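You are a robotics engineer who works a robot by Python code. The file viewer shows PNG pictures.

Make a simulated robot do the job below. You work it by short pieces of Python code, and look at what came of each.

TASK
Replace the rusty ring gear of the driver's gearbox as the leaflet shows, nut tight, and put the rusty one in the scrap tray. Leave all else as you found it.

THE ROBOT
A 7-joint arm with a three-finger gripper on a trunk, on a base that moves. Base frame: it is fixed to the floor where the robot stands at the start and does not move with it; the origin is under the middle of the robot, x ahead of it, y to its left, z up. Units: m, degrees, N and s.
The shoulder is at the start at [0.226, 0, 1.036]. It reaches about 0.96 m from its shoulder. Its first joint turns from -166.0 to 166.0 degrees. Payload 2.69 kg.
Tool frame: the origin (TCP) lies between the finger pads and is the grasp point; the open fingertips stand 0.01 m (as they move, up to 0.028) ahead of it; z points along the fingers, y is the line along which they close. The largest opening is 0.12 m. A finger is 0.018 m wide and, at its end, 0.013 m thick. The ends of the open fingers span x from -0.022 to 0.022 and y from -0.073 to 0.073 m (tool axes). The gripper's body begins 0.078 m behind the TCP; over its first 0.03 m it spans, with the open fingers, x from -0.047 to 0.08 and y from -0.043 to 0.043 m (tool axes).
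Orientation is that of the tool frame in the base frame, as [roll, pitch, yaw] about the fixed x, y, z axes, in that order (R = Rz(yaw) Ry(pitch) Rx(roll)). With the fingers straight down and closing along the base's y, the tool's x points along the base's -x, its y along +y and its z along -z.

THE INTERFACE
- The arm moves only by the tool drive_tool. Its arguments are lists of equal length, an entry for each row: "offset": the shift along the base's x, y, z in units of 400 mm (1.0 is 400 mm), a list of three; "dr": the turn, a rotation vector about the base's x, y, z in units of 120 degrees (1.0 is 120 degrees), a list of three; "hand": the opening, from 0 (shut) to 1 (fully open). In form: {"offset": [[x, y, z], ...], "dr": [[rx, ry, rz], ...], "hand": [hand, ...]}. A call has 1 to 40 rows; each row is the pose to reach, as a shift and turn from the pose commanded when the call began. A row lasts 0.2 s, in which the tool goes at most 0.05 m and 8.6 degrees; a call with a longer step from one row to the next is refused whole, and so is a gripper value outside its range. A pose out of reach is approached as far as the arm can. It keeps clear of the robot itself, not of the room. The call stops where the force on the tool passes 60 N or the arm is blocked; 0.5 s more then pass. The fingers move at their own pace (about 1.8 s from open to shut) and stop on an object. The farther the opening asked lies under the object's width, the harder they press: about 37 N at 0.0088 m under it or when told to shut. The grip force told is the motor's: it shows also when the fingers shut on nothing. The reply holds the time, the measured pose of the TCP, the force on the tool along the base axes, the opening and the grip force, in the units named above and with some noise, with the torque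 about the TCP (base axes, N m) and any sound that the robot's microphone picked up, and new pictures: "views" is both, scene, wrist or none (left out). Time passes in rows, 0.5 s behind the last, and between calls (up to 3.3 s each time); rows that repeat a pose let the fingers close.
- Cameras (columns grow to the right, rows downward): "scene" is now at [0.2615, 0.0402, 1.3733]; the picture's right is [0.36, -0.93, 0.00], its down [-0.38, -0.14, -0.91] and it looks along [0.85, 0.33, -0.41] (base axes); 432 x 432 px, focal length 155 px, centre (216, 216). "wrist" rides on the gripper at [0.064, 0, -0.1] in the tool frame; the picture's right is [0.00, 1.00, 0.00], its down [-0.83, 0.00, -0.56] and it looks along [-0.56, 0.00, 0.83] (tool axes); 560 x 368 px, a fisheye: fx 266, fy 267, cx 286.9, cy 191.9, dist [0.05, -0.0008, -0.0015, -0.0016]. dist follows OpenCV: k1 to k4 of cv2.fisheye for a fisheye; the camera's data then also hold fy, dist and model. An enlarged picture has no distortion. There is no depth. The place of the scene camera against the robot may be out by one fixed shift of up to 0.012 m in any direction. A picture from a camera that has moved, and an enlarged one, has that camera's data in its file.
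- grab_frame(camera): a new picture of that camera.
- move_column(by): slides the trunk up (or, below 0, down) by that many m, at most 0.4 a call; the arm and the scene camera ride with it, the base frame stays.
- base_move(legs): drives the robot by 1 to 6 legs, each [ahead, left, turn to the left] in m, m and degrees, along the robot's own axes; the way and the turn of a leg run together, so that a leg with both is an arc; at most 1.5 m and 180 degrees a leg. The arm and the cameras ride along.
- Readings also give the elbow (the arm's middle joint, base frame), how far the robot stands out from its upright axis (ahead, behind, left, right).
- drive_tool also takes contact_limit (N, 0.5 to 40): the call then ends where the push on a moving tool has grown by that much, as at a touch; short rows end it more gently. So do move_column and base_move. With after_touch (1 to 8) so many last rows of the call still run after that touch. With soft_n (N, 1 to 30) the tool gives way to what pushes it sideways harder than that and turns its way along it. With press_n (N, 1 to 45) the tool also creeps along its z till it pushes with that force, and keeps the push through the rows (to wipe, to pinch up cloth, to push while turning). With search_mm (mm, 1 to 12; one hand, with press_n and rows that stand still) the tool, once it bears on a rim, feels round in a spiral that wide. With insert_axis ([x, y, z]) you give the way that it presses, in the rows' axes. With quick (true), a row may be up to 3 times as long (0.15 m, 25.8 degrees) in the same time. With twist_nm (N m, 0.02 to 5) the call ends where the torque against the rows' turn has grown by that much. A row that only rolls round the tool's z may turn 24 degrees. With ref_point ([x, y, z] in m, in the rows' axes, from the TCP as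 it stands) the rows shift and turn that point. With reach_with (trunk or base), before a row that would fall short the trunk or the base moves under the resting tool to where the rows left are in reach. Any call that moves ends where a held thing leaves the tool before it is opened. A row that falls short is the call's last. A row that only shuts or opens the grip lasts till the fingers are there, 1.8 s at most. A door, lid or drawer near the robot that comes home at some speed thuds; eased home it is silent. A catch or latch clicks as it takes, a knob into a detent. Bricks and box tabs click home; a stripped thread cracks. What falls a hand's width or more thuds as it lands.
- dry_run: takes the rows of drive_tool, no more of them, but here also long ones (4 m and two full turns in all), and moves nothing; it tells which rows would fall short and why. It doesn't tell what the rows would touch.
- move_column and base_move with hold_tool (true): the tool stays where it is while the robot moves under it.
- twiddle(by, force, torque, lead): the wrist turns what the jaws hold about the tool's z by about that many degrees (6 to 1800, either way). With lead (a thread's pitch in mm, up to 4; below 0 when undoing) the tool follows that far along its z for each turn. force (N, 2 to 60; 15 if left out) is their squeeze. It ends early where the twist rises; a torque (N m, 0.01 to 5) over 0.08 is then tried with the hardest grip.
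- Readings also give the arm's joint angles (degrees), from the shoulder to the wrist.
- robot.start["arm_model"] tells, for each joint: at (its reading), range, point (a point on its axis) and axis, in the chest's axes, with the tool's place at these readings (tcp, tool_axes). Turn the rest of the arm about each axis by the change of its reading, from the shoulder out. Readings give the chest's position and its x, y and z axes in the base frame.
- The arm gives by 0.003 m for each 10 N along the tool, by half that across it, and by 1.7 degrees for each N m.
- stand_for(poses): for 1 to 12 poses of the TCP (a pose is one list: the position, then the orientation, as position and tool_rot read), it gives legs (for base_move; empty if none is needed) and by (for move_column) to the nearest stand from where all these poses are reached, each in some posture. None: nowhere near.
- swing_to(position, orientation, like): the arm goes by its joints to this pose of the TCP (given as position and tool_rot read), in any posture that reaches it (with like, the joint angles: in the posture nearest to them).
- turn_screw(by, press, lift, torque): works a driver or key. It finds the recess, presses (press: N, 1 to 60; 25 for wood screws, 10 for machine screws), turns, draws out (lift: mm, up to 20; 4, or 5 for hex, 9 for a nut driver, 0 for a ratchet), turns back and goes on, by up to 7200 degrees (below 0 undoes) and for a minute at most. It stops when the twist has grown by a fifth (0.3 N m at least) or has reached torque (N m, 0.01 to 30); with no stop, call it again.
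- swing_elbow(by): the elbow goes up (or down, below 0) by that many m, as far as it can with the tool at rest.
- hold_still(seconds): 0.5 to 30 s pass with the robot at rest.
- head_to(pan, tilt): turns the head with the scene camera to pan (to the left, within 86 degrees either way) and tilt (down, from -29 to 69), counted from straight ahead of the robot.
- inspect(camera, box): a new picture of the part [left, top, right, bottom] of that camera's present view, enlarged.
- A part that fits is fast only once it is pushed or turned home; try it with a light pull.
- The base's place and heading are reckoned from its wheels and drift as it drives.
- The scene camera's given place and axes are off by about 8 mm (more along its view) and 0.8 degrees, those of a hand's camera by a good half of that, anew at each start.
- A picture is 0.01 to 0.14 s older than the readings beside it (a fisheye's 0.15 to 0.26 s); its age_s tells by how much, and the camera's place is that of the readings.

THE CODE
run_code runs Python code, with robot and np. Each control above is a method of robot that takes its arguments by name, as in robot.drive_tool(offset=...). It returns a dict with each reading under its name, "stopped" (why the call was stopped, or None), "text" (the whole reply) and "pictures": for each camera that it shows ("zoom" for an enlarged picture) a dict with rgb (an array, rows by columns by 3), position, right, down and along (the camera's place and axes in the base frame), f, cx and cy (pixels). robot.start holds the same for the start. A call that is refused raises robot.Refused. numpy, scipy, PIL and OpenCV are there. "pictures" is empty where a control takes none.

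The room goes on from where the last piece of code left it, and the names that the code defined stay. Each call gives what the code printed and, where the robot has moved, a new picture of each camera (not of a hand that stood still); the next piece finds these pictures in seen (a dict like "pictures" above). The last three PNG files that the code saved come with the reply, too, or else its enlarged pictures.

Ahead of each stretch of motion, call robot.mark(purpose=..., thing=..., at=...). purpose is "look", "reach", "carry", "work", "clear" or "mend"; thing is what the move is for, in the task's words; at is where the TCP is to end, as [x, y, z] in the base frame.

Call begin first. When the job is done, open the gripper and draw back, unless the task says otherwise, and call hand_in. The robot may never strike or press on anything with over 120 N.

Request:
begin()

```text
The code runs in /workdir/runs/start0.
clock: 0.0
position: [0.3373, -0.2954, 1.0271]
tool_rot: [180.0, 0.1, -179.9]
ft_force: [0.2, 0.4, -0.5]
moment: [0.02, -0.03, -0.02]
width: 0.1197
finger_force: 0.0
joint angles: [4.4, 101.1, 55.5, 126.2, 59.1, 109.6, 40.4]
elbow: [0.5726, -0.054, 1.1241]
trunk travel left (down, up): [-0.613, 0.0]
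robot x, y, heading: [-0.0021, 0.0014, -0.3]
stands out: [0.643, 0.306, 0.306, 0.377]
chest position: [0.1266, 0.0003, 1.0361]
chest axes: [[1.0, 0.0, 0.0], [0.0, 1.0, 0.0], [0.0, 0.0, 1.0]]
head pan, tilt: [20.9, 24.0]
at 0 s; pictures: scene, wrist
```

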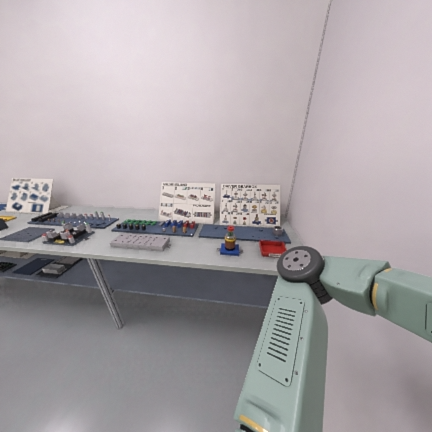

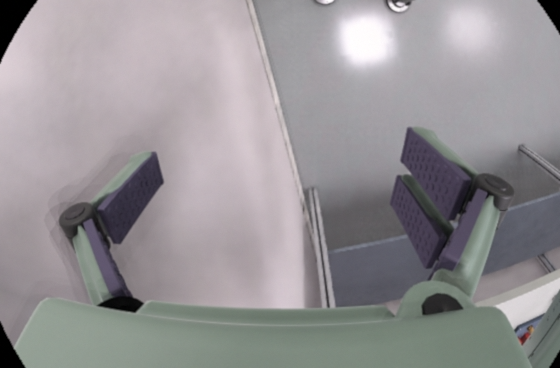

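```python
print(robot.start.keys())
print(robot.start['arm_model'])
for k,v in robot.start['pictures'].items():
    print(k,{a:b for a,b in v.items() if a!='rgb'})
r=robot.inspect(camera='scene',box=[214,175,290,230])
r2=robot.inspect(camera='scene',box=[195,210,295,270])
print(r['text'])
```

```text
dict_keys(['stopped', 'text', 'clock', 'position', 'tool_rot', 'ft_force', 'moment', 'width', 'finger_force', 'joint angles', 'elbow', 'trunk travel left (down, up)', 'robot x, y, heading', 'stands out', 'chest position', 'chest axes', 'head pan, tilt', 'pictures', 'arm_model'])
{'at': [4.45, 101.1, 55.47, 126.18, 59.09, 109.59, 40.44], 'range': [[-164.0, 164.0], [-66.0, 124.0], [-147.0, 147.0], [2.0, 147.0], [-164.0, 164.0], [-115.0, 115.0], [-172.0, 172.0]], 'point': [[0.1, 0.0, 0.1], [0.1, 0.0, 0.0], [0.2057, -0.0082, 0.0208], [0.4461, -0.0561, 0.0889], [0.3878, -0.1456, 0.1446], [0.2123, -0.2952, 0.2267], [0.2123, -0.2952, 0.1567]], 'axis': [[0.0, 0.0, -1.0], [-0.0776, -0.997, 0.0], [0.9784, -0.0761, 0.1924], [0.1141, -0.5775, -0.8084], [-0.7169, -0.6112, 0.3354], [0.6487, -0.761, -0.0002], [-0.0002, 0.0001, -1.0]], 'slides': [False, False, False, False, False, False, False], 'tcp': [0.2123, -0.2952, -0.0087], 'tool_axes': [[-1.0, -0.0001, 0.0002], [-0.0001, 1.0, 0.0001], [-0.0002, 0.0001, -1.0]]}
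scene {'position': array([0.2615, 0.0402, 1.3733]), 'right': array([ 0.3563, -0.9344,  0.    ]), 'down': array([-0.3797, -0.1448, -0.9137]), 'along': array([ 0.8537,  0.3256, -0.4064]), 'f': 154.9, 'cx': 216.0, 'cy': 216.0, 'age_s': 0.047}
wrist {'position': array([ 0.2725, -0.2958,  1.1271]), 'right': array([-3.3e-03,  1.0e+00,  5.0e-04]), 'down': array([0.8311, 0.0025, 0.5561]), 'along': array([ 0.5561,  0.0023, -0.8311]), 'f': 266.0, 'cx': 286.9, 'cy': 191.9, 'fy': 267.0, 'dist': array([ 0.05  , -0.0008, -0.0015, -0.0016]), 'model': 'fisheye', 'age_s': 0.226}
5.68 times; it has an f, cx and cy of its own
at 0 s; pictures: 002_zoom.png, 003_zoom.png
```

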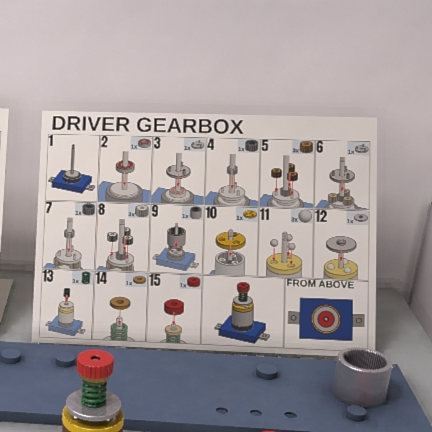

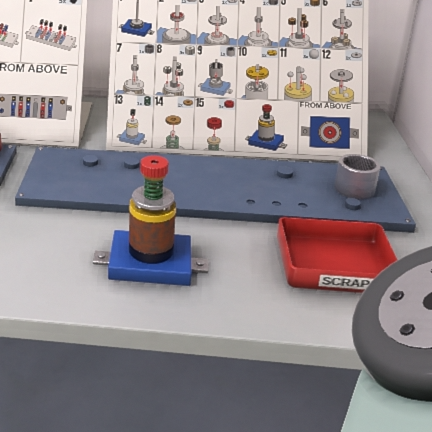

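```python
from PIL import Image
import cv2
def save(p,name,scale=1):
    im=Image.fromarray(np.asarray(p['rgb']).astype(np.uint8))
    if scale!=1: im=im.resize((int(im.width*scale),int(im.height*scale)),Image.LANCZOS)
    im.save(name)
r=robot.inspect(camera='scene',box=[217,180,287,232]); save(r['pictures']['zoom'],'a.png',2.5)
r=robot.inspect(camera='scene',box=[205,215,265,265]); save(r['pictures']['zoom'],'b.png',2.5)
r=robot.grab_frame(camera='scene'); save(r['pictures']['scene'],'c.png',2.5)
print(r['pictures']['scene']['rgb'].shape)
```

```text
(432, 432, 3)
at 0 s; pictures: a.png, b.png, c.png
```

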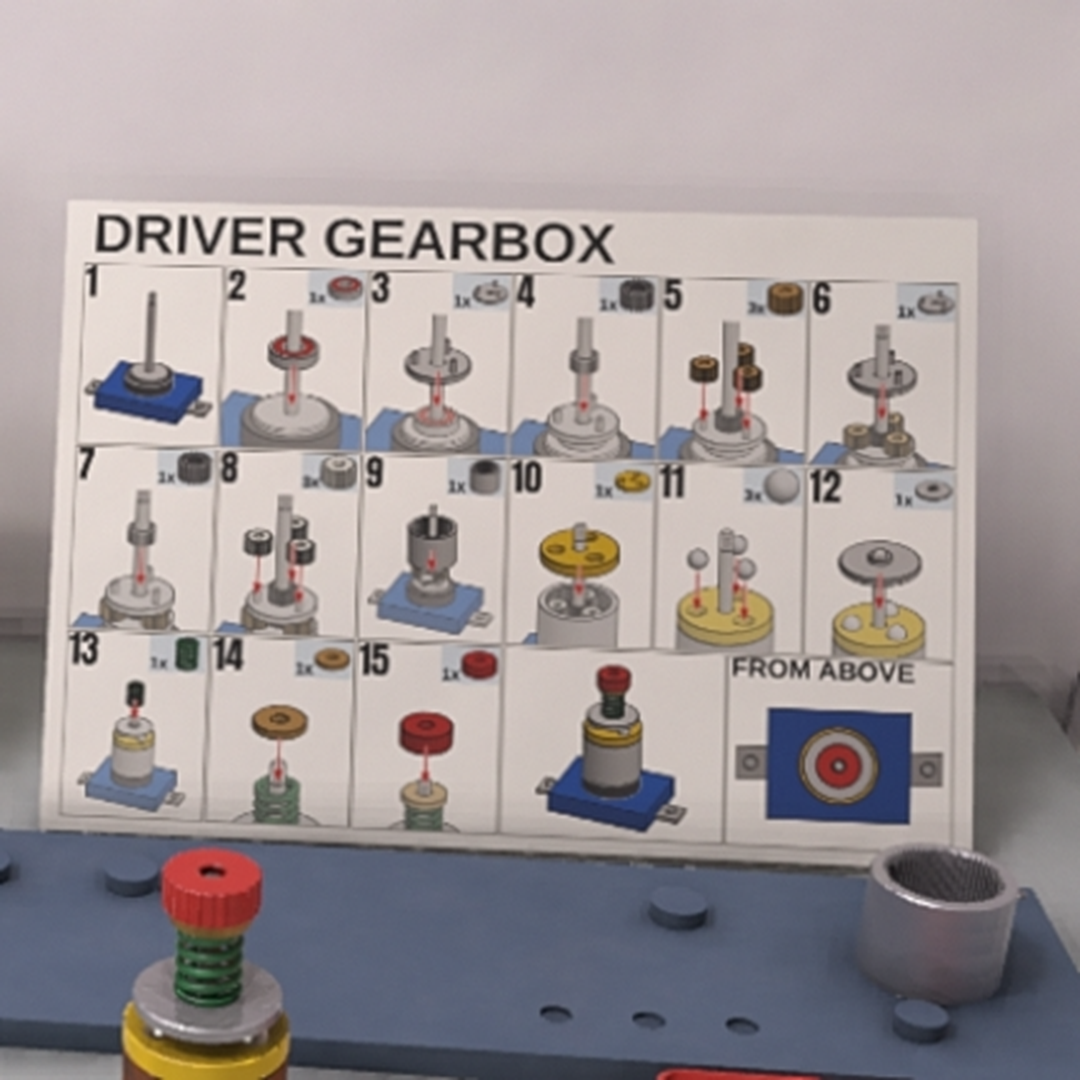

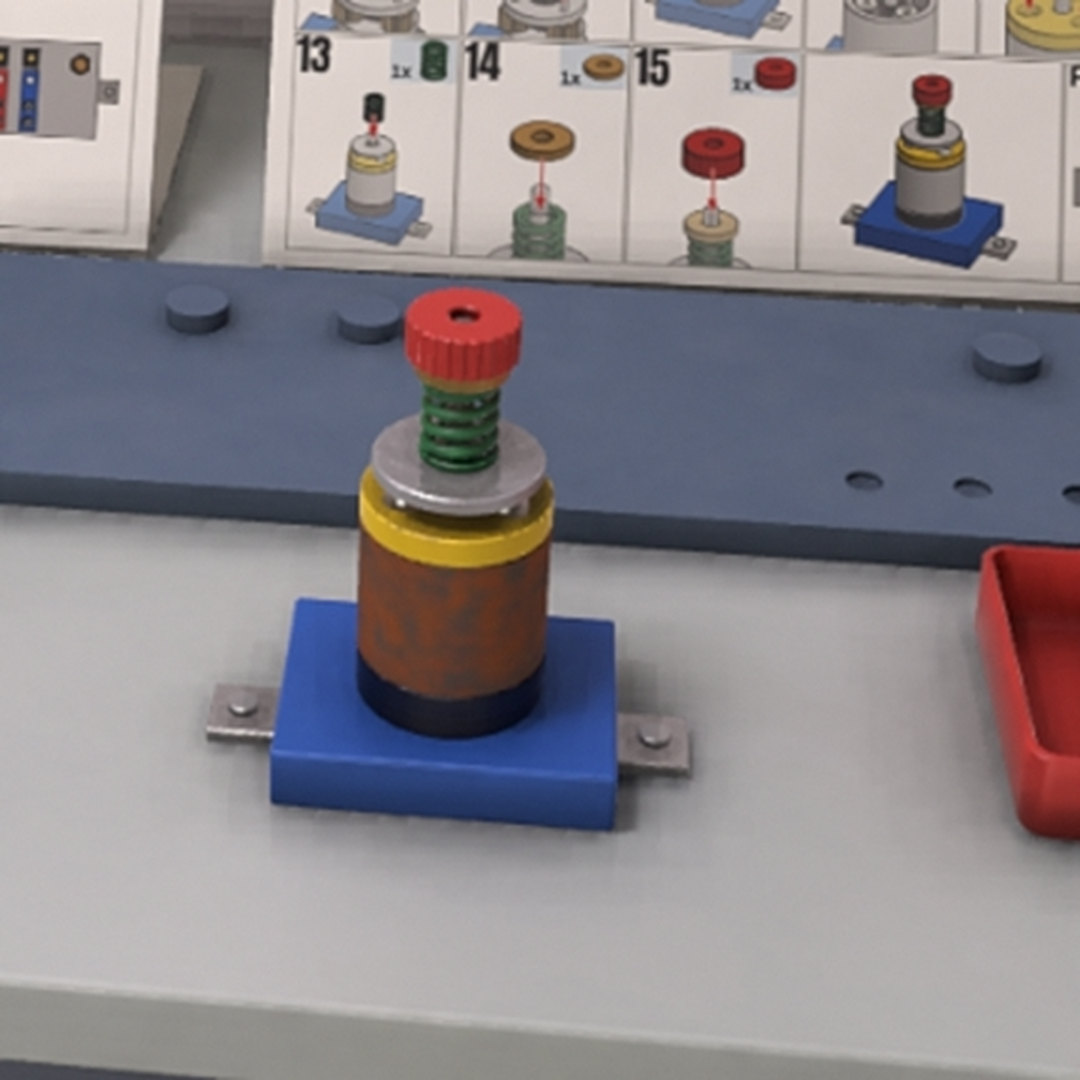

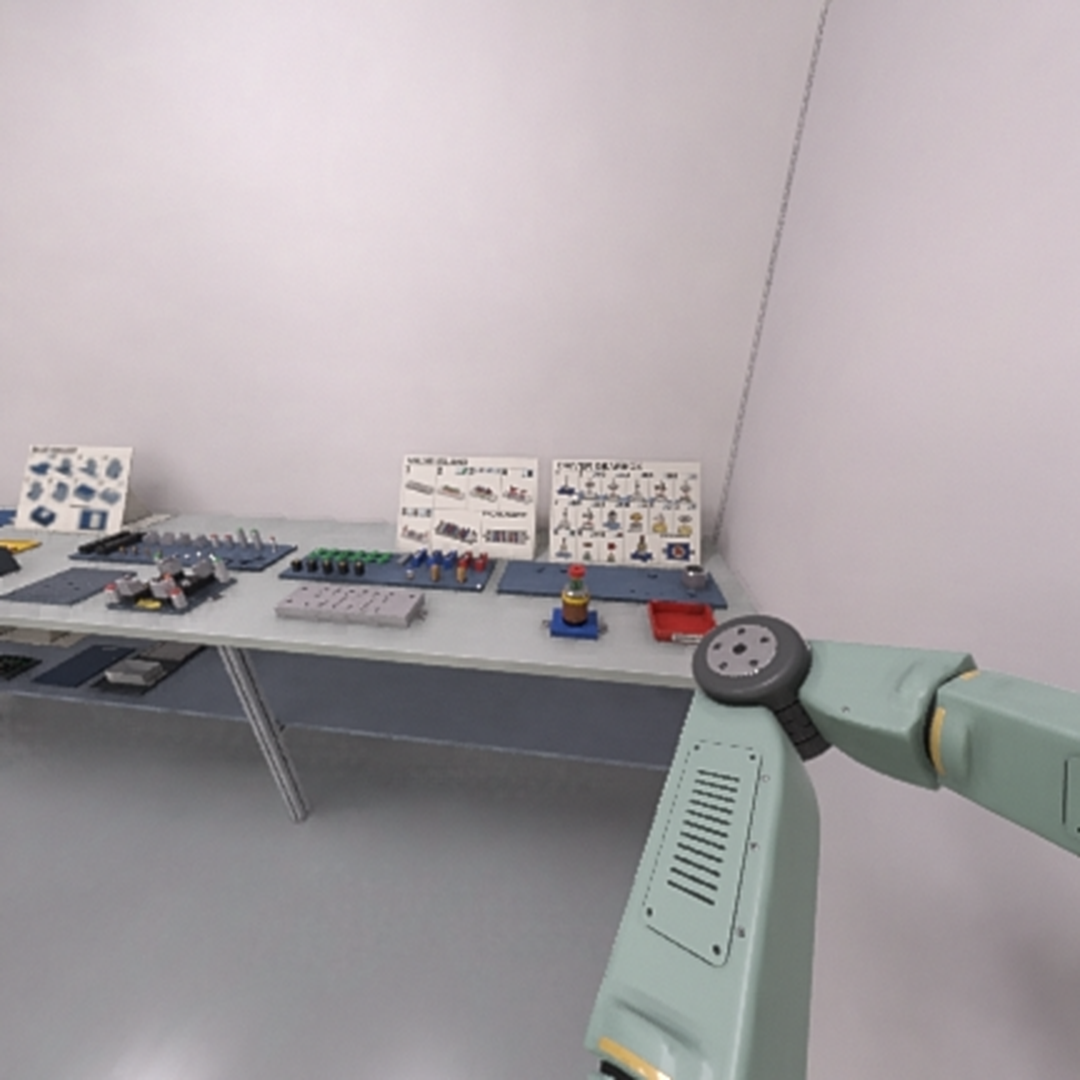

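```python
from scipy.spatial.transform import Rotation as Rot
def ray(p,u,v):
    x=(u-p['cx'])/p['f']; y=(v-p['cy'])/p.get('fy',p['f'])
    if p.get('model')=='fisheye':
        td=np.hypot(x,y); k=p['dist']; th=td
        for _ in range(20):
            f=th*(1+k[0]*th**2+k[1]*th**4+k[2]*th**6+k[3]*th**8)-td
            df=1+3*k[0]*th**2+5*k[1]*th**4+7*k[2]*th**6+9*k[3]*th**8
            th-=f/df
        s=np.sin(th)/max(td,1e-9)
        d=np.array(p['right'])*x*s+np.array(p['down'])*y*s+np.array(p['along'])*np.cos(th)
    else:
        d=np.array(p['right'])*x+np.array(p['down'])*y+np.array(p['along'])
    return np.array(p['position']),d/np.linalg.norm(d)
def proj(p,X):
    X=np.atleast_2d(X)-np.array(p['position'])
    x=X@np.array(p['right']); y=X@np.array(p['down']); z=X@np.array(p['along'])
    if p.get('model')=='fisheye':
        r=np.hypot(x,y); th=np.arctan2(r,z); k=p['dist']
        td=th*(1+k[0]*th**2+k[1]*th**4+k[2]*th**6+k[3]*th**8)
        return np.c_[p['cx']+p['f']*td*x/np.maximum(r,1e-9),p['cy']+p['fy']*td*y/np.maximum(r,1e-9)]
    return np.c_[p['cx']+p['f']*x/z,p['cy']+p.get('fy',p['f'])*y/z]
def onz(p,u,v,z):
    o,d=ray(p,u,v); return o+d*(z-o[2])/d[2]
def tri(rs):
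    A=np.zeros((3,3));b=np.zeros(3)
    for o,d in rs:
        M=np.eye(3)-np.outer(d,d);A+=M;b+=M@o
    X=np.linalg.solve(A,b)
    return X,[float(np.linalg.norm(np.cross(X-o,d))) for o,d in rs]
np.set_printoptions(precision=4,suppress=True)
w=robot.inspect(camera='wrist',box=[470,290,560,368])['pictures']['zoom']; save(w,'a.png',2)
s0=robot.inspect(camera='scene',box=[195,205,295,275])['pictures']['zoom']; save(s0,'b.png',2)
print({a:b for a,b in w.items() if a!='rgb'},w['rgb'].shape)
print({a:b for a,b in s0.items() if a!='rgb'},s0['rgb'].shape)
w0=w
```

```text
{'position': array([ 0.2725, -0.2958,  1.1271]), 'right': array([-0.0033,  1.    ,  0.0005]), 'down': array([0.8311, 0.0025, 0.5561]), 'along': array([ 0.5561,  0.0023, -0.8311]), 'f': 329.8, 'cx': -147.5, 'cy': -147.5, 'age_s': 0.226} (560, 560, 3)
{'position': array([0.2615, 0.0402, 1.3733]), 'right': array([ 0.3563, -0.9344,  0.    ]), 'down': array([-0.3797, -0.1448, -0.9137]), 'along': array([ 0.8537,  0.3256, -0.4064]), 'f': 669.1, 'cx': 90.7, 'cy': 112.3, 'age_s': 0.047} (432, 432, 3)
at 0 s; pictures: a.png, b.png
```

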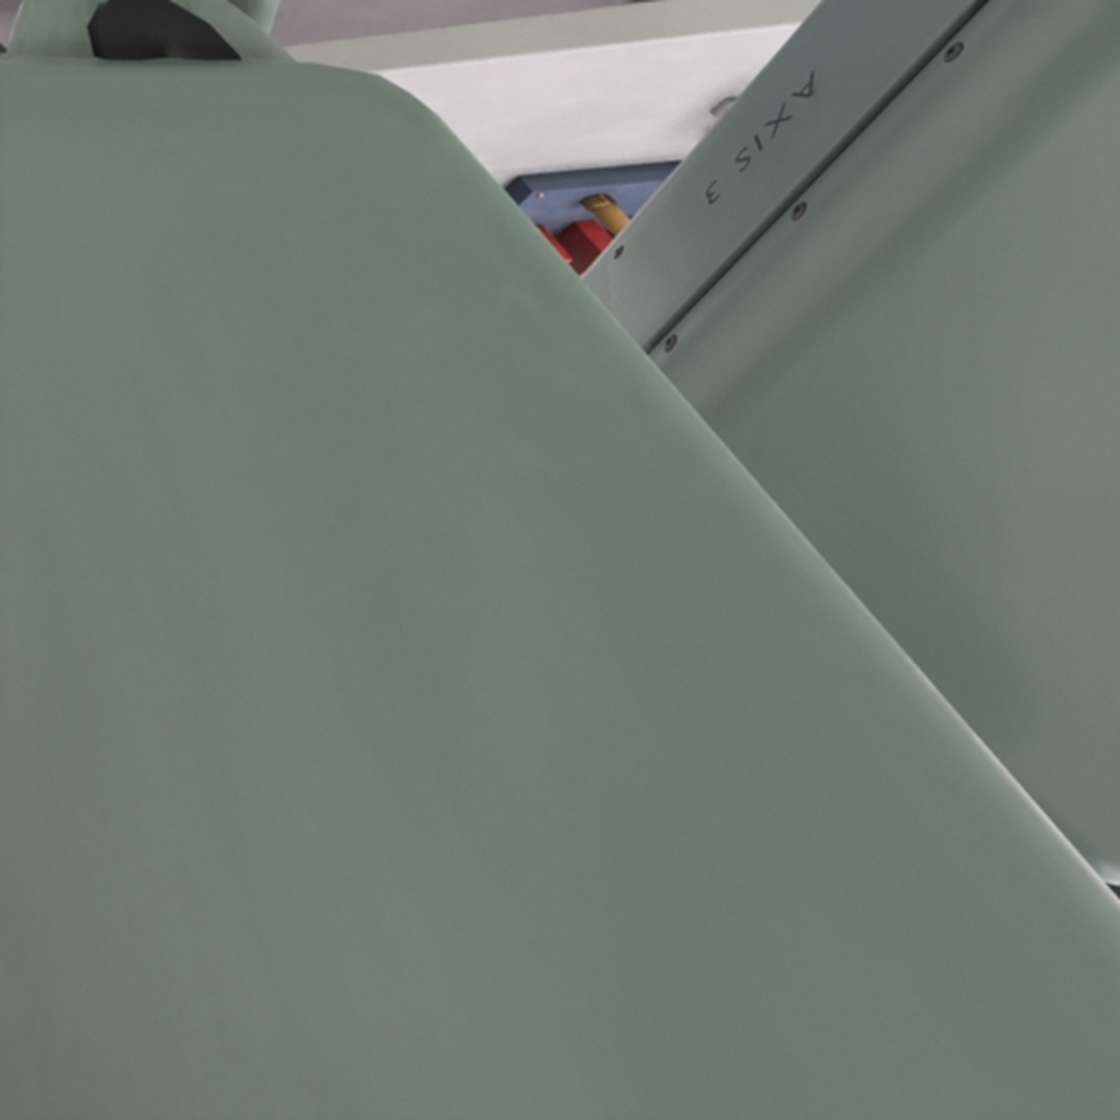

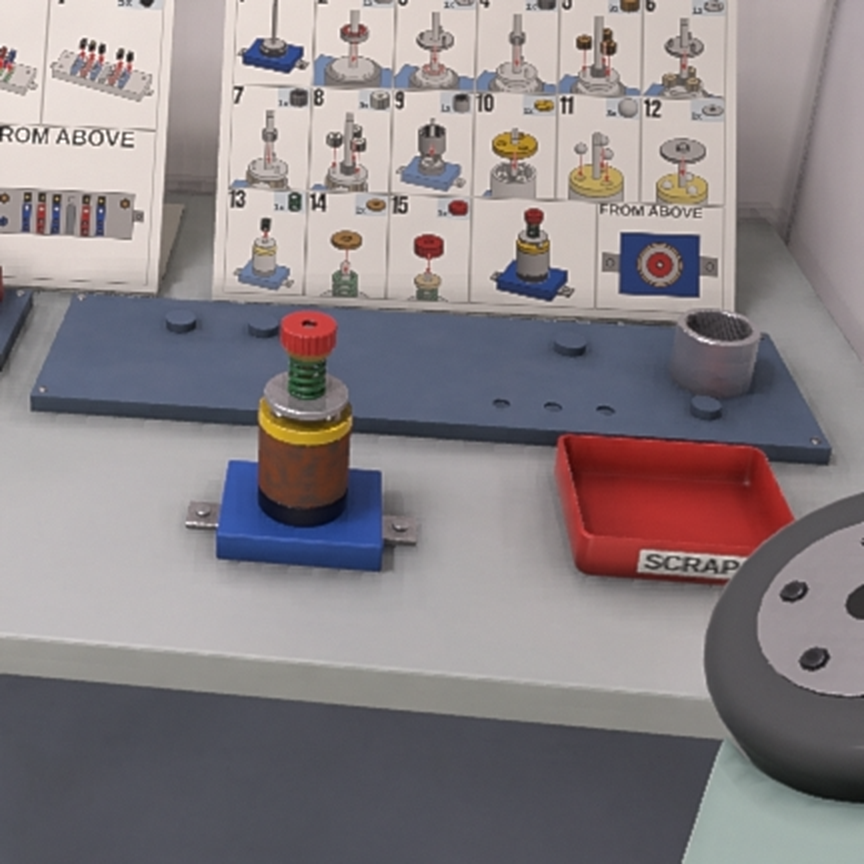

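```python
s1=robot.inspect(camera='scene',box=[160,205,220,265])['pictures']['zoom']; save(s1,'b.png',2)
```

```text
at 0 s; pictures: b.png
```

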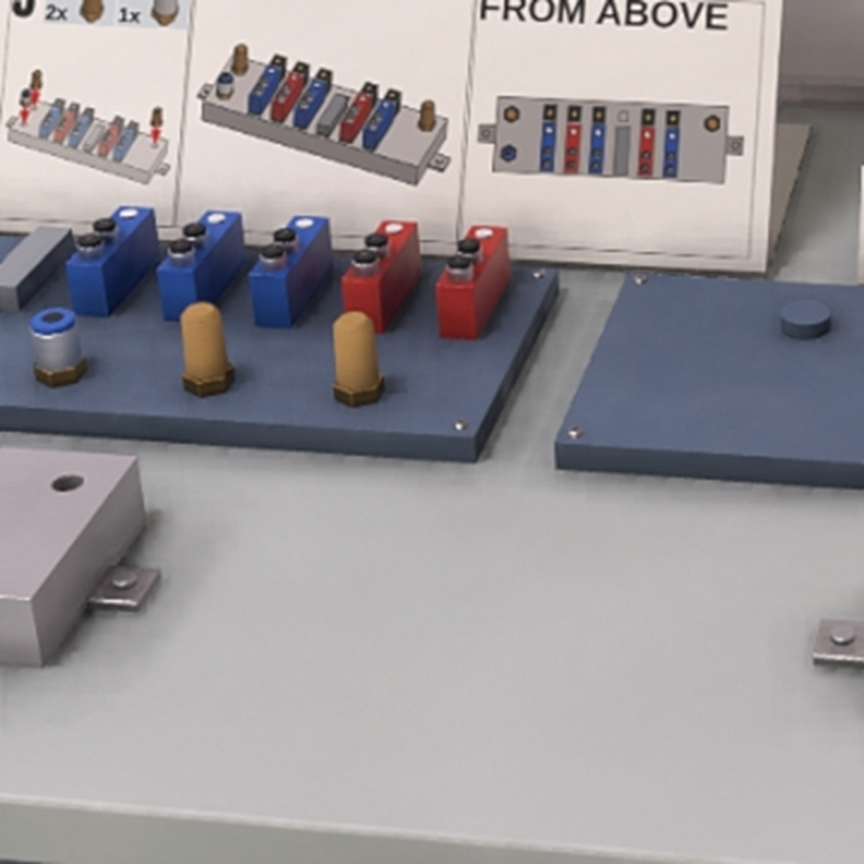

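```python
X,e=tri([ray(w0,541/2,195/2),ray(s1,460/2,426/2)]);print(X,e)
zb=X[2]-0.012
S=robot.start['pictures']['scene']
for n,(u,v),z in [('edgeL',(0,634),zb),('edgeR',(705,695),zb),('baseFL',(218,558),zb),('baseFR',(381,570),zb),('matFL',(31,410),zb),('matFR',(830,463),zb),('matBL',(77,295),zb+.012),('matBR',(768,335),zb+.012),('trayFL',(580,574),zb),('ring',(712,378),zb+.012),('leafL',(212,297),zb),('leafR',(738,320),zb)]:
    print(n,onz(s0,u/2,v/2,z))
for n,(u,v) in [('wall corner',(718/2.5,535/2.5)),('edge far left',(0,620/2.5)),]:
    print(n,onz(S,u,v,zb))
W=robot.start['pictures']['wrist']
for uv in [(250,0),(280,110),(305,200)]: print('wall foot',onz(W,*uv,0))
```

```text
[0.9869 0.4787 0.8739] [0.002051119515495359, 0.0020511195154951254]
edgeL [0.7754 0.3444 0.8619]
edgeR [ 0.8658 -0.0237  0.8619]
baseFL [0.8817 0.2531 0.8619]
baseFR [0.9056 0.1587 0.8619]
matFL [0.9918 0.4341 0.8619]
matFR [ 1.123  -0.0973  0.8619]
matBL [1.1472 0.4697 0.8739]
matBR [ 1.2759 -0.0593  0.8739]
trayFL [0.944  0.0477 0.8619]
ring [ 1.1911 -0.0199  0.8739]
leafL [1.2054 0.3727 0.8619]
leafR [ 1.3188 -0.0394  0.8619]
wall corner [ 1.5866 -0.092   0.8619]
edge far left [0.5007 1.4139 0.8619]
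wall foot [ 0.1423 -0.4376  0.    ]
wall foot [ 0.602 -0.324  0.   ]
wall foot [ 1.077  -0.1982  0.    ]
at 0 s; pictures: none, as the robot has not moved
```

```python
TH=np.radians(14.0); A=np.array([np.cos(TH),np.sin(TH),0]); L=np.array([-np.sin(TH),np.cos(TH),0]); Z=np.array([0,0,1.])
def al(X): return np.array([X@A,X@L,X[2]])
def xy(a,l,z): return a*A+l*L+z*Z
def onvert(p,u,v,xy0):
    o,d=ray(p,u,v); t=((np.array(xy0)[:2]-o[:2])@d[:2])/(d[:2]@d[:2]); return o+t*d
FL=onz(s0,218/2,558/2,zb); zt=onvert(s0,218/2,535/2,FL)[2]; print('base top',zt)
cs=[onz(s0,u/2,v/2,zt) for u,v in [(218,535),(382,545),(381,471),(229,462)]]
print([al(c) for c in cs]); G=np.mean(cs,0); print('G',G,al(G))
for n,(u,v) in [('nut top',(309,324)),('plate',(306,395)),]:
    print(n,onvert(s0,u/2,v/2,G))
for n,(u1,u2,v) in [('nut',(281,337,330)),('plate',(264,348,395)),('yellow',(259,352,412)),('ring',(259,348,470)),('spring',(288,327,380))]:
    print(n,np.linalg.norm(onvert(s0,u1/2,v/2,G)-onvert(s0,u2/2,v/2,G)))
for n,(u,v),z in [('ped1',(180,318),zb+.02),('ped2',(264,325),zb+.02),('ped3',(570,343),zb+.02),('ped4',(706,403),zb+.02),('h1',(501,403),zb+.012),('h3',(605,410),zb+.012),('ring',(714,375),zb+.012)]:
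    print(n,al(onz(s0,u/2,v/2,z)))
AM=robot.start['arm_model']
q0=np.array(AM['at']); PT=np.array(AM['point']); AX=np.array(AM['axis']); RNG=np.array(AM['range'])
def fk(q):
    R=np.eye(3); t=np.zeros(3); pts=[]
    for i in range(7):
        Ri=Rot.from_rotvec(AX[i]/np.linalg.norm(AX[i])*np.radians(q[i]-q0[i])).as_matrix()
        pts.append(R@PT[i]+t)
        t=t+R@(PT[i]-Ri@PT[i]); R=R@Ri
    return R@np.array(AM['tcp'])+t, R@np.array(AM['tool_axes']).T, np.array(pts)
print(fk(q0)[:2])
```

```text
base top 0.8787878396205369
[array([0.9167, 0.0325, 0.8788]), array([ 0.9188, -0.0647,  0.8788]), array([ 0.9955, -0.0653,  0.8788]), array([0.994 , 0.0327, 0.8788])]
G [0.9317 0.2156 0.8788] [ 0.9562 -0.0162  0.8788]
nut top [0.9316 0.2162 1.0035]
plate [0.9316 0.2161 0.9555]
nut 0.03254170107013464
plate 0.04991496623747653
yellow 0.055583771293671515
ring 0.05433462986987426
spring 0.023071694017108155
ped1 [1.182  0.0876 0.8819]
ped2 [1.1784 0.0218 0.8819]
ped3 [ 1.1774 -0.209   0.8819]
ped4 [ 1.101  -0.2906  0.8819]
h1 [ 1.0973 -0.1511  0.8739]
h3 [ 1.0966 -0.2225  0.8739]
ring [ 1.1556 -0.3099  0.8739]
(array([ 0.2123, -0.2952, -0.0087]), array([[-1.    , -0.0001, -0.0002],
       [-0.0001,  1.    ,  0.0001],
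       [ 0.0002,  0.0001, -1.    ]]))
at 0 s; pictures: none, as the robot has not moved
```

```python
from scipy.optimize import least_squares
def Rtool(yaw): return Rot.from_euler('xyz',[180,0,yaw],degrees=True).as_matrix()
def ik(p,R,qs,w=1e-4):
    def f(q):
        t,Rq,_=fk(q); mid=RNG.mean(1); half=(RNG[:,1]-RNG[:,0])/2
        return np.r_[t-p,0.3*Rot.from_matrix(Rq@R.T).as_rotvec(),0.003*((q-mid)/half)**4]
    s=least_squares(f,np.clip(qs,RNG[:,0]+.1,RNG[:,1]-.1),bounds=(RNG[:,0],RNG[:,1]))
    return s.x,np.linalg.norm(f(s.x)[:6])
for ba in [0.33,0.38,0.42]:
  print('base',ba)
  for n,(a,l,z) in [('gb hi',(.956,-.016,1.08)),('gb lo',(.956,-.016,.93)),('ring',(1.156,-.31,.91)),('ring hi',(1.156,-.31,1.0)),('ped1',(1.18,.09,.9)),('ped3',(1.18,-.21,.9)),('tray',(.98,-.26,.92))]:
    p=np.array([a-ba-0.1266,l,z-1.036])
    q,e=ik(p,Rtool(180),q0); print('  ',n,q.round(0),round(e,4),'elbow',fk(q)[2][3]+[0.1266+ba,0,1.036])
```

```text
base 0.33
   gb hi [-58. 113.  63. 106.  59. 107. 121.] 0.0 elbow [0.7541 0.2586 1.194 ]
   gb lo [-60. 104.  77. 120.  72.  94. 118.] 0.0 elbow [0.7591 0.2852 1.1281]
   ring [  2. 102.  93.  49.  79.  95. 128.] 0.0 elbow [ 0.9079 -0.0496  1.1064]
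   ring hi [  7. 108.  92.  38.  77. 103. 133.] 0.0001 elbow [ 0.8914 -0.0795  1.1474]
   ped1 [-42. 101.  90.  68.  80.  94. 154.] 0.0 elbow [0.8414 0.213  1.1019]
   ped3 [-10. 101.  92.  57.  80.  94. 133.] 0.0 elbow [0.9107 0.0295 1.1035]
   tray [-21. 103.  83. 101.  76.  94.  98.] 0.0 elbow [0.8957 0.0903 1.1235]
base 0.38
   gb hi [-63. 113.  58. 115.  54. 106. 116.] 0.0 elbow [0.779  0.2755 1.1948]
   gb lo [-65. 103.  74. 129.  69.  94. 113.] 0.0 elbow [0.7849 0.3006 1.1291]
   ring [ -4. 102.  91.  67.  78.  94. 117.] 0.0 elbow [ 0.9601 -0.0077  1.1123]
   ring hi [ -2. 109.  88.  59.  75. 102. 121.] 0.0 elbow [ 0.9476 -0.0258  1.1538]
   ped1 [-51. 101.  88.  82.  79.  94. 148.] 0.0 elbow [0.8575 0.2511 1.1057]
   ped3 [-17. 102.  90.  74.  79.  93. 123.] 0.0 elbow [0.9538 0.071  1.1084]
   tray [-22. 103.  81. 110.  74.  93.  90.] 0.0 elbow [0.9432 0.0985 1.1246]
base 0.42
   gb hi [-67. 113.  53. 121.  50. 106. 113.] 0.0 elbow [0.7988 0.2869 1.1953]
   gb lo [-68. 103.  71. 136.  67.  94. 110.] 0.0 elbow [0.8057 0.3111 1.1296]
   ring [ -8. 103.  89.  77.  78.  94. 110.] 0.0 elbow [0.9993 0.0146 1.1149]
   ring hi [ -6. 109.  85.  70.  74. 101. 113.] 0.0 elbow [0.9878 0.0003 1.1562]
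   ped1 [-57. 101.  86.  92.  79.  93. 144.] 0.0 elbow [0.8704 0.275  1.1078]
   ped3 [-21. 102.  88.  84.  78.  93. 117.] 0.0 elbow [0.9874 0.0952 1.1108]
   tray [-22. 103.  80. 116.  73.  93.  84.] 0.0 elbow [0.9824 0.1004 1.1253]
at 0 s; pictures: none, as the robot has not moved
```

```python
from scipy.spatial.transform import Slerp
r=robot.grab_frame(camera='wrist'); print(r.keys()); print(r['text'])
for i in range(3):
    r=robot.grab_frame(camera='wrist'); print(r['pictures']['wrist']['position'],r['pictures']['wrist']['along'], r.get('position'))
def Rof(r): return Rot.from_euler('xyz',r['tool_rot'],degrees=True)
def rows_path(p0,R0,h0,wps,v=0.2,w=38,minrows=2,blend=True):
    # wps: list of (p,R,h); rows along a rounded polyline with eased speed
    P=[np.array(p0,float)]+[np.array(x[0],float) for x in wps]
    Rs=[R0]+[x[1] for x in wps]; H=[h0]+[x[2] for x in wps]
    d=[max(np.linalg.norm(P[i+1]-P[i])/v,np.degrees((Rs[i+1]*Rs[i].inv()).magnitude())/w,1e-3) for i in range(len(wps))]
    T=np.r_[0,np.cumsum(d)]; n=max(minrows,int(np.ceil(T[-1]/0.2))+ (2 if T[-1]>0.4 else 0))
    wt=np.ones(n)
    if n>=5: wt[0]=wt[-1]=0.35; wt[1]=wt[-2]=0.75
    s=np.cumsum(wt)/wt.sum()*T[-1]; s[-1]=T[-1]
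    sl=Slerp(T,Rot.concatenate(Rs)); P=np.array(P)
    off=np.c_[[np.interp(s,T,P[:,k]) for k in range(3)]].T-P[0]
    dr=[]; prev=np.zeros(3)
    for t in s:
        rv=(sl(min(t,T[-1]))*R0.inv()).as_rotvec()
        if np.linalg.norm(rv)>1e-6 and np.linalg.norm(rv-prev)>3:
            rv=rv-2*np.pi*rv/np.linalg.norm(rv)
        dr.append(rv); prev=rv
    return dict(offset=(off/0.4).tolist(),dr=(np.degrees(dr)/120).tolist(),hand=np.clip(np.interp(s,T,H),0,1).tolist())
def RY(yaw): return Rot.from_euler('xyz',[180,0,yaw],degrees=True)
st=robot.start
rows=rows_path(st['position'],Rof(st),1.0,[([0.47,-0.19,1.06],RY(-90),0.75),([0.586,-0.016,1.085],RY(0),0.5)])
print(len(rows['hand']))
print(robot.dry_run(**rows)['text'])
```

```text
dict_keys(['stopped', 'text', 'taken', 'pictures'])
taken
[ 0.2725 -0.2958  1.1271] [ 0.5561  0.0023 -0.8311] None
[ 0.2725 -0.2958  1.1271] [ 0.5561  0.0023 -0.8311] None
[ 0.2725 -0.2958  1.1271] [ 0.5561  0.0023 -0.8311] None
26
every row is in reach
at 0 s; pictures: scene, wrist
```

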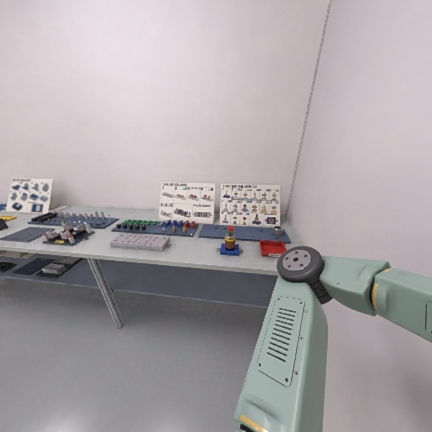

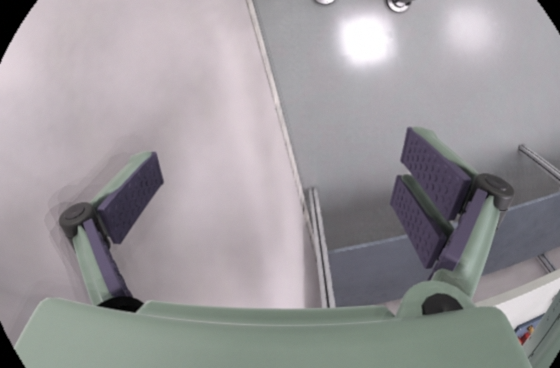

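```python
w_open=robot.grab_frame(camera='wrist')['pictures']['wrist']
w_openL=robot.inspect(camera='wrist',box=[60,130,200,270])['pictures']['zoom']
w_openR=robot.inspect(camera='wrist',box=[370,115,530,275])['pictures']['zoom']
last=st
robot.mark(purpose='reach',thing='nut of the gearbox',at=[0.586,-0.016,1.085])
last=robot.drive_tool(**rows); print(last['text'])
save(w_openL,'a.png',1.5); save(w_openR,'b.png',1.5)
```

```text
clock: 5.7
position: [0.5857, -0.014, 1.0849]
tool_rot: [179.9, 0.0, -0.2]
ft_force: [0.8, -1.0, 0.1]
moment: [0.01, 0.01, -0.01]
width: 0.0606
finger_force: 0.1
joint angles: [-65.5, 118.6, 61.1, 112.3, 51.7, 102.2, -58.4]
elbow: [0.3845, 0.2651, 1.223]
joints allow a turn about the tool's z of: [240.0, -20.0]
trunk travel left (down, up): [-0.613, 0.0]
robot x, y, heading: [-0.0021, 0.0014, -0.3]
stands out: [0.673, 0.306, 0.339, 0.306]
chest position: [0.1266, 0.0003, 1.0358]
chest axes: [[1.0, 0.0, 0.0], [0.0, 1.0, 0.0], [0.0, 0.0, 1.0]]
head pan, tilt: [20.9, 24.0]
at 6 s; pictures: scene, wrist, a.png, b.png
```

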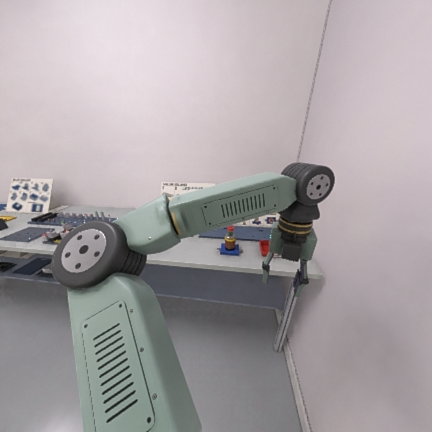

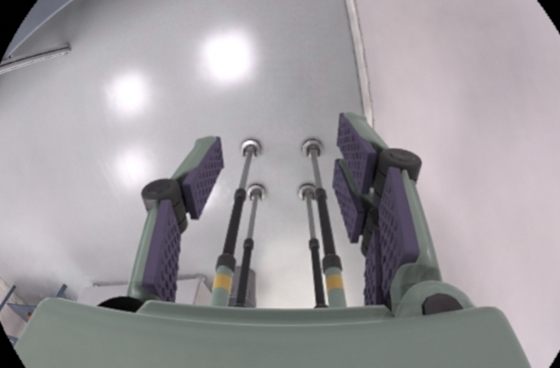

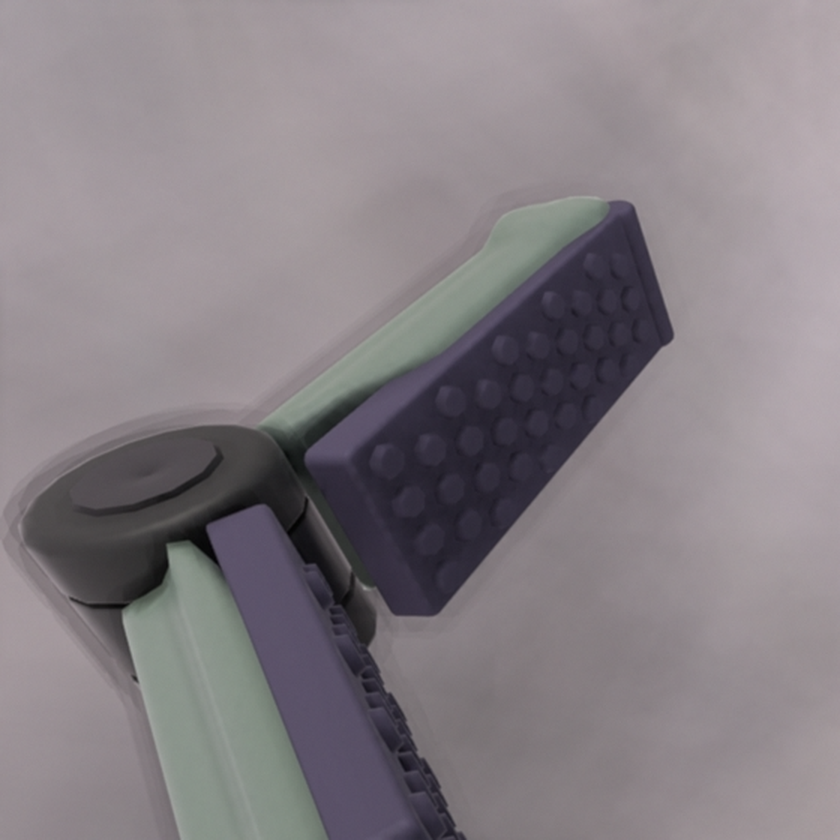

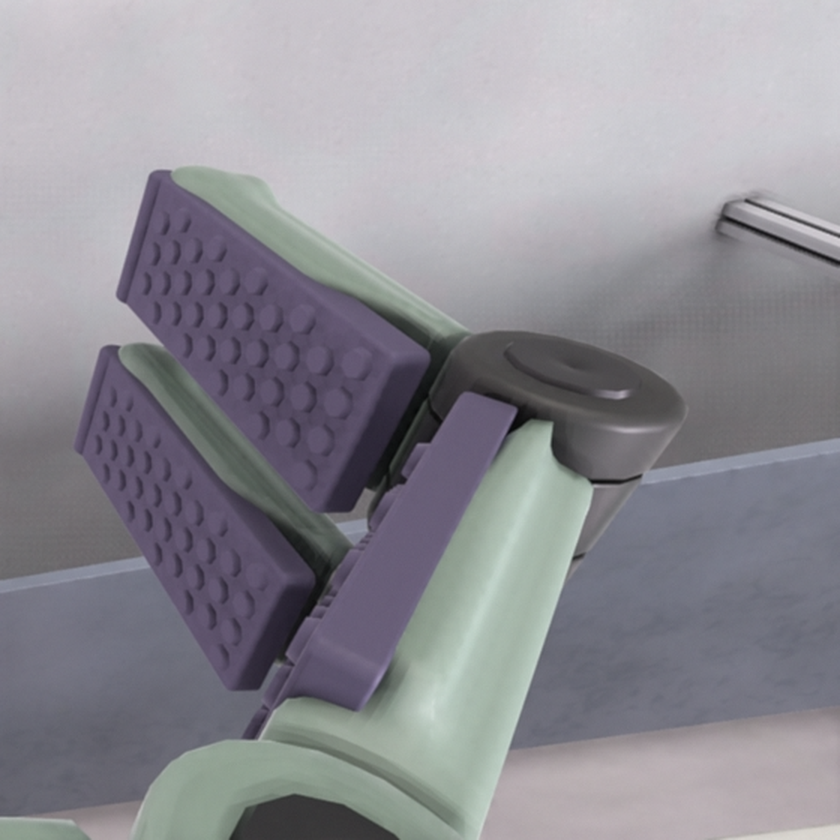

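```python
w_60=seen['wrist']
w_60z=robot.inspect(camera='wrist',box=[170,95,400,260])['pictures']['zoom']
for y in [15,30,60,90]:
    print(y,robot.dry_run(offset=[[0,0,0]],dr=[[0,0,y/120]],hand=[0.5])['text'])
robot.mark(purpose='reach',thing='nut of the gearbox',at=[0.93,0.215,1.085])
last=robot.base_move(legs=[[0.365,0.045,14.3]]); print(last['text'])
last=robot.head_to(pan=-8,tilt=45); print(last['text'])
```

```text
15 every row is in reach
30 every row is in reach
60 every row is in reach
90 every row is in reach
clock: 8.4
position: [0.9513, 0.2198, 1.0854]
tool_rot: [179.9, 0.1, 13.6]
ft_force: [0.7, 0.2, 0.3]
moment: [0.01, 0.02, -0.04]
width: 0.0606
finger_force: 0.1
joint angles: [-65.5, 118.6, 61.0, 112.3, 51.7, 102.2, -58.3]
elbow: [0.6825, 0.4431, 1.2231]
trunk travel left (down, up): [-0.613, 0.0]
robot x, y, heading: [0.3805, 0.0903, 13.6]
stands out: [0.673, 0.306, 0.339, 0.306]
chest position: [0.5014, 0.1232, 1.0347]
chest axes: [[0.9702, 0.2421, -0.0002], [-0.2421, 0.9702, 0.0], [0.0002, 0.0, 1.0]]
head pan, tilt: [20.9, 24.0]
clock: 9.8
position: [0.9516, 0.22, 1.0855]
tool_rot: [179.9, 0.1, 13.6]
ft_force: [0.1, -0.5, 0.2]
moment: [-0.01, -0.01, -0.01]
width: 0.0606
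finger_force: 0.0
joint angles: [-65.5, 118.6, 61.0, 112.3, 51.7, 102.2, -58.3]
elbow: [0.6841, 0.4468, 1.2249]
trunk travel left (down, up): [-0.613, 0.0]
robot x, y, heading: [0.3809, 0.0904, 13.6]
stands out: [0.673, 0.306, 0.339, 0.306]
chest position: [0.5017, 0.1234, 1.0348]
chest axes: [[0.9702, 0.2423, 0.0], [-0.2423, 0.9702, 0.0], [0.0, 0.0, 1.0]]
head pan, tilt: [-7.9, 44.9]
at 10 s; pictures: scene, wrist, 021_zoom.png
```

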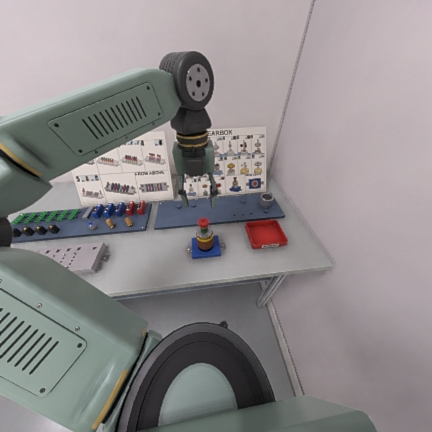

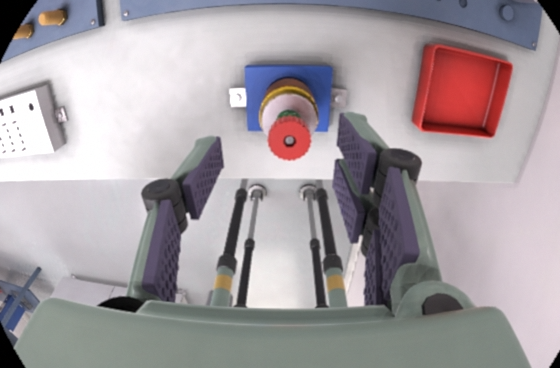

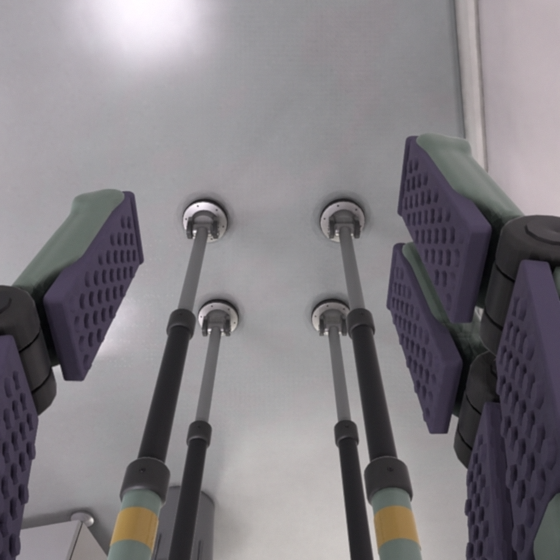

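```python
def zoom(cam,box,name=None,scale=2):
    p=robot.inspect(camera=cam,box=[int(round(b)) for b in box])['pictures']['zoom']
    if name: save(p,name,scale)
    return p
S1=seen['scene']; W1=seen['wrist']
sA=zoom('scene',[170,200,242,272],'a.png',2.5)
wA=zoom('wrist',[225,45,355,175],'b.png',2)
sL=zoom('scene',[200,125,272,197],'c.png',2.5)
```

```text
at 10 s; pictures: a.png, b.png, c.png
```

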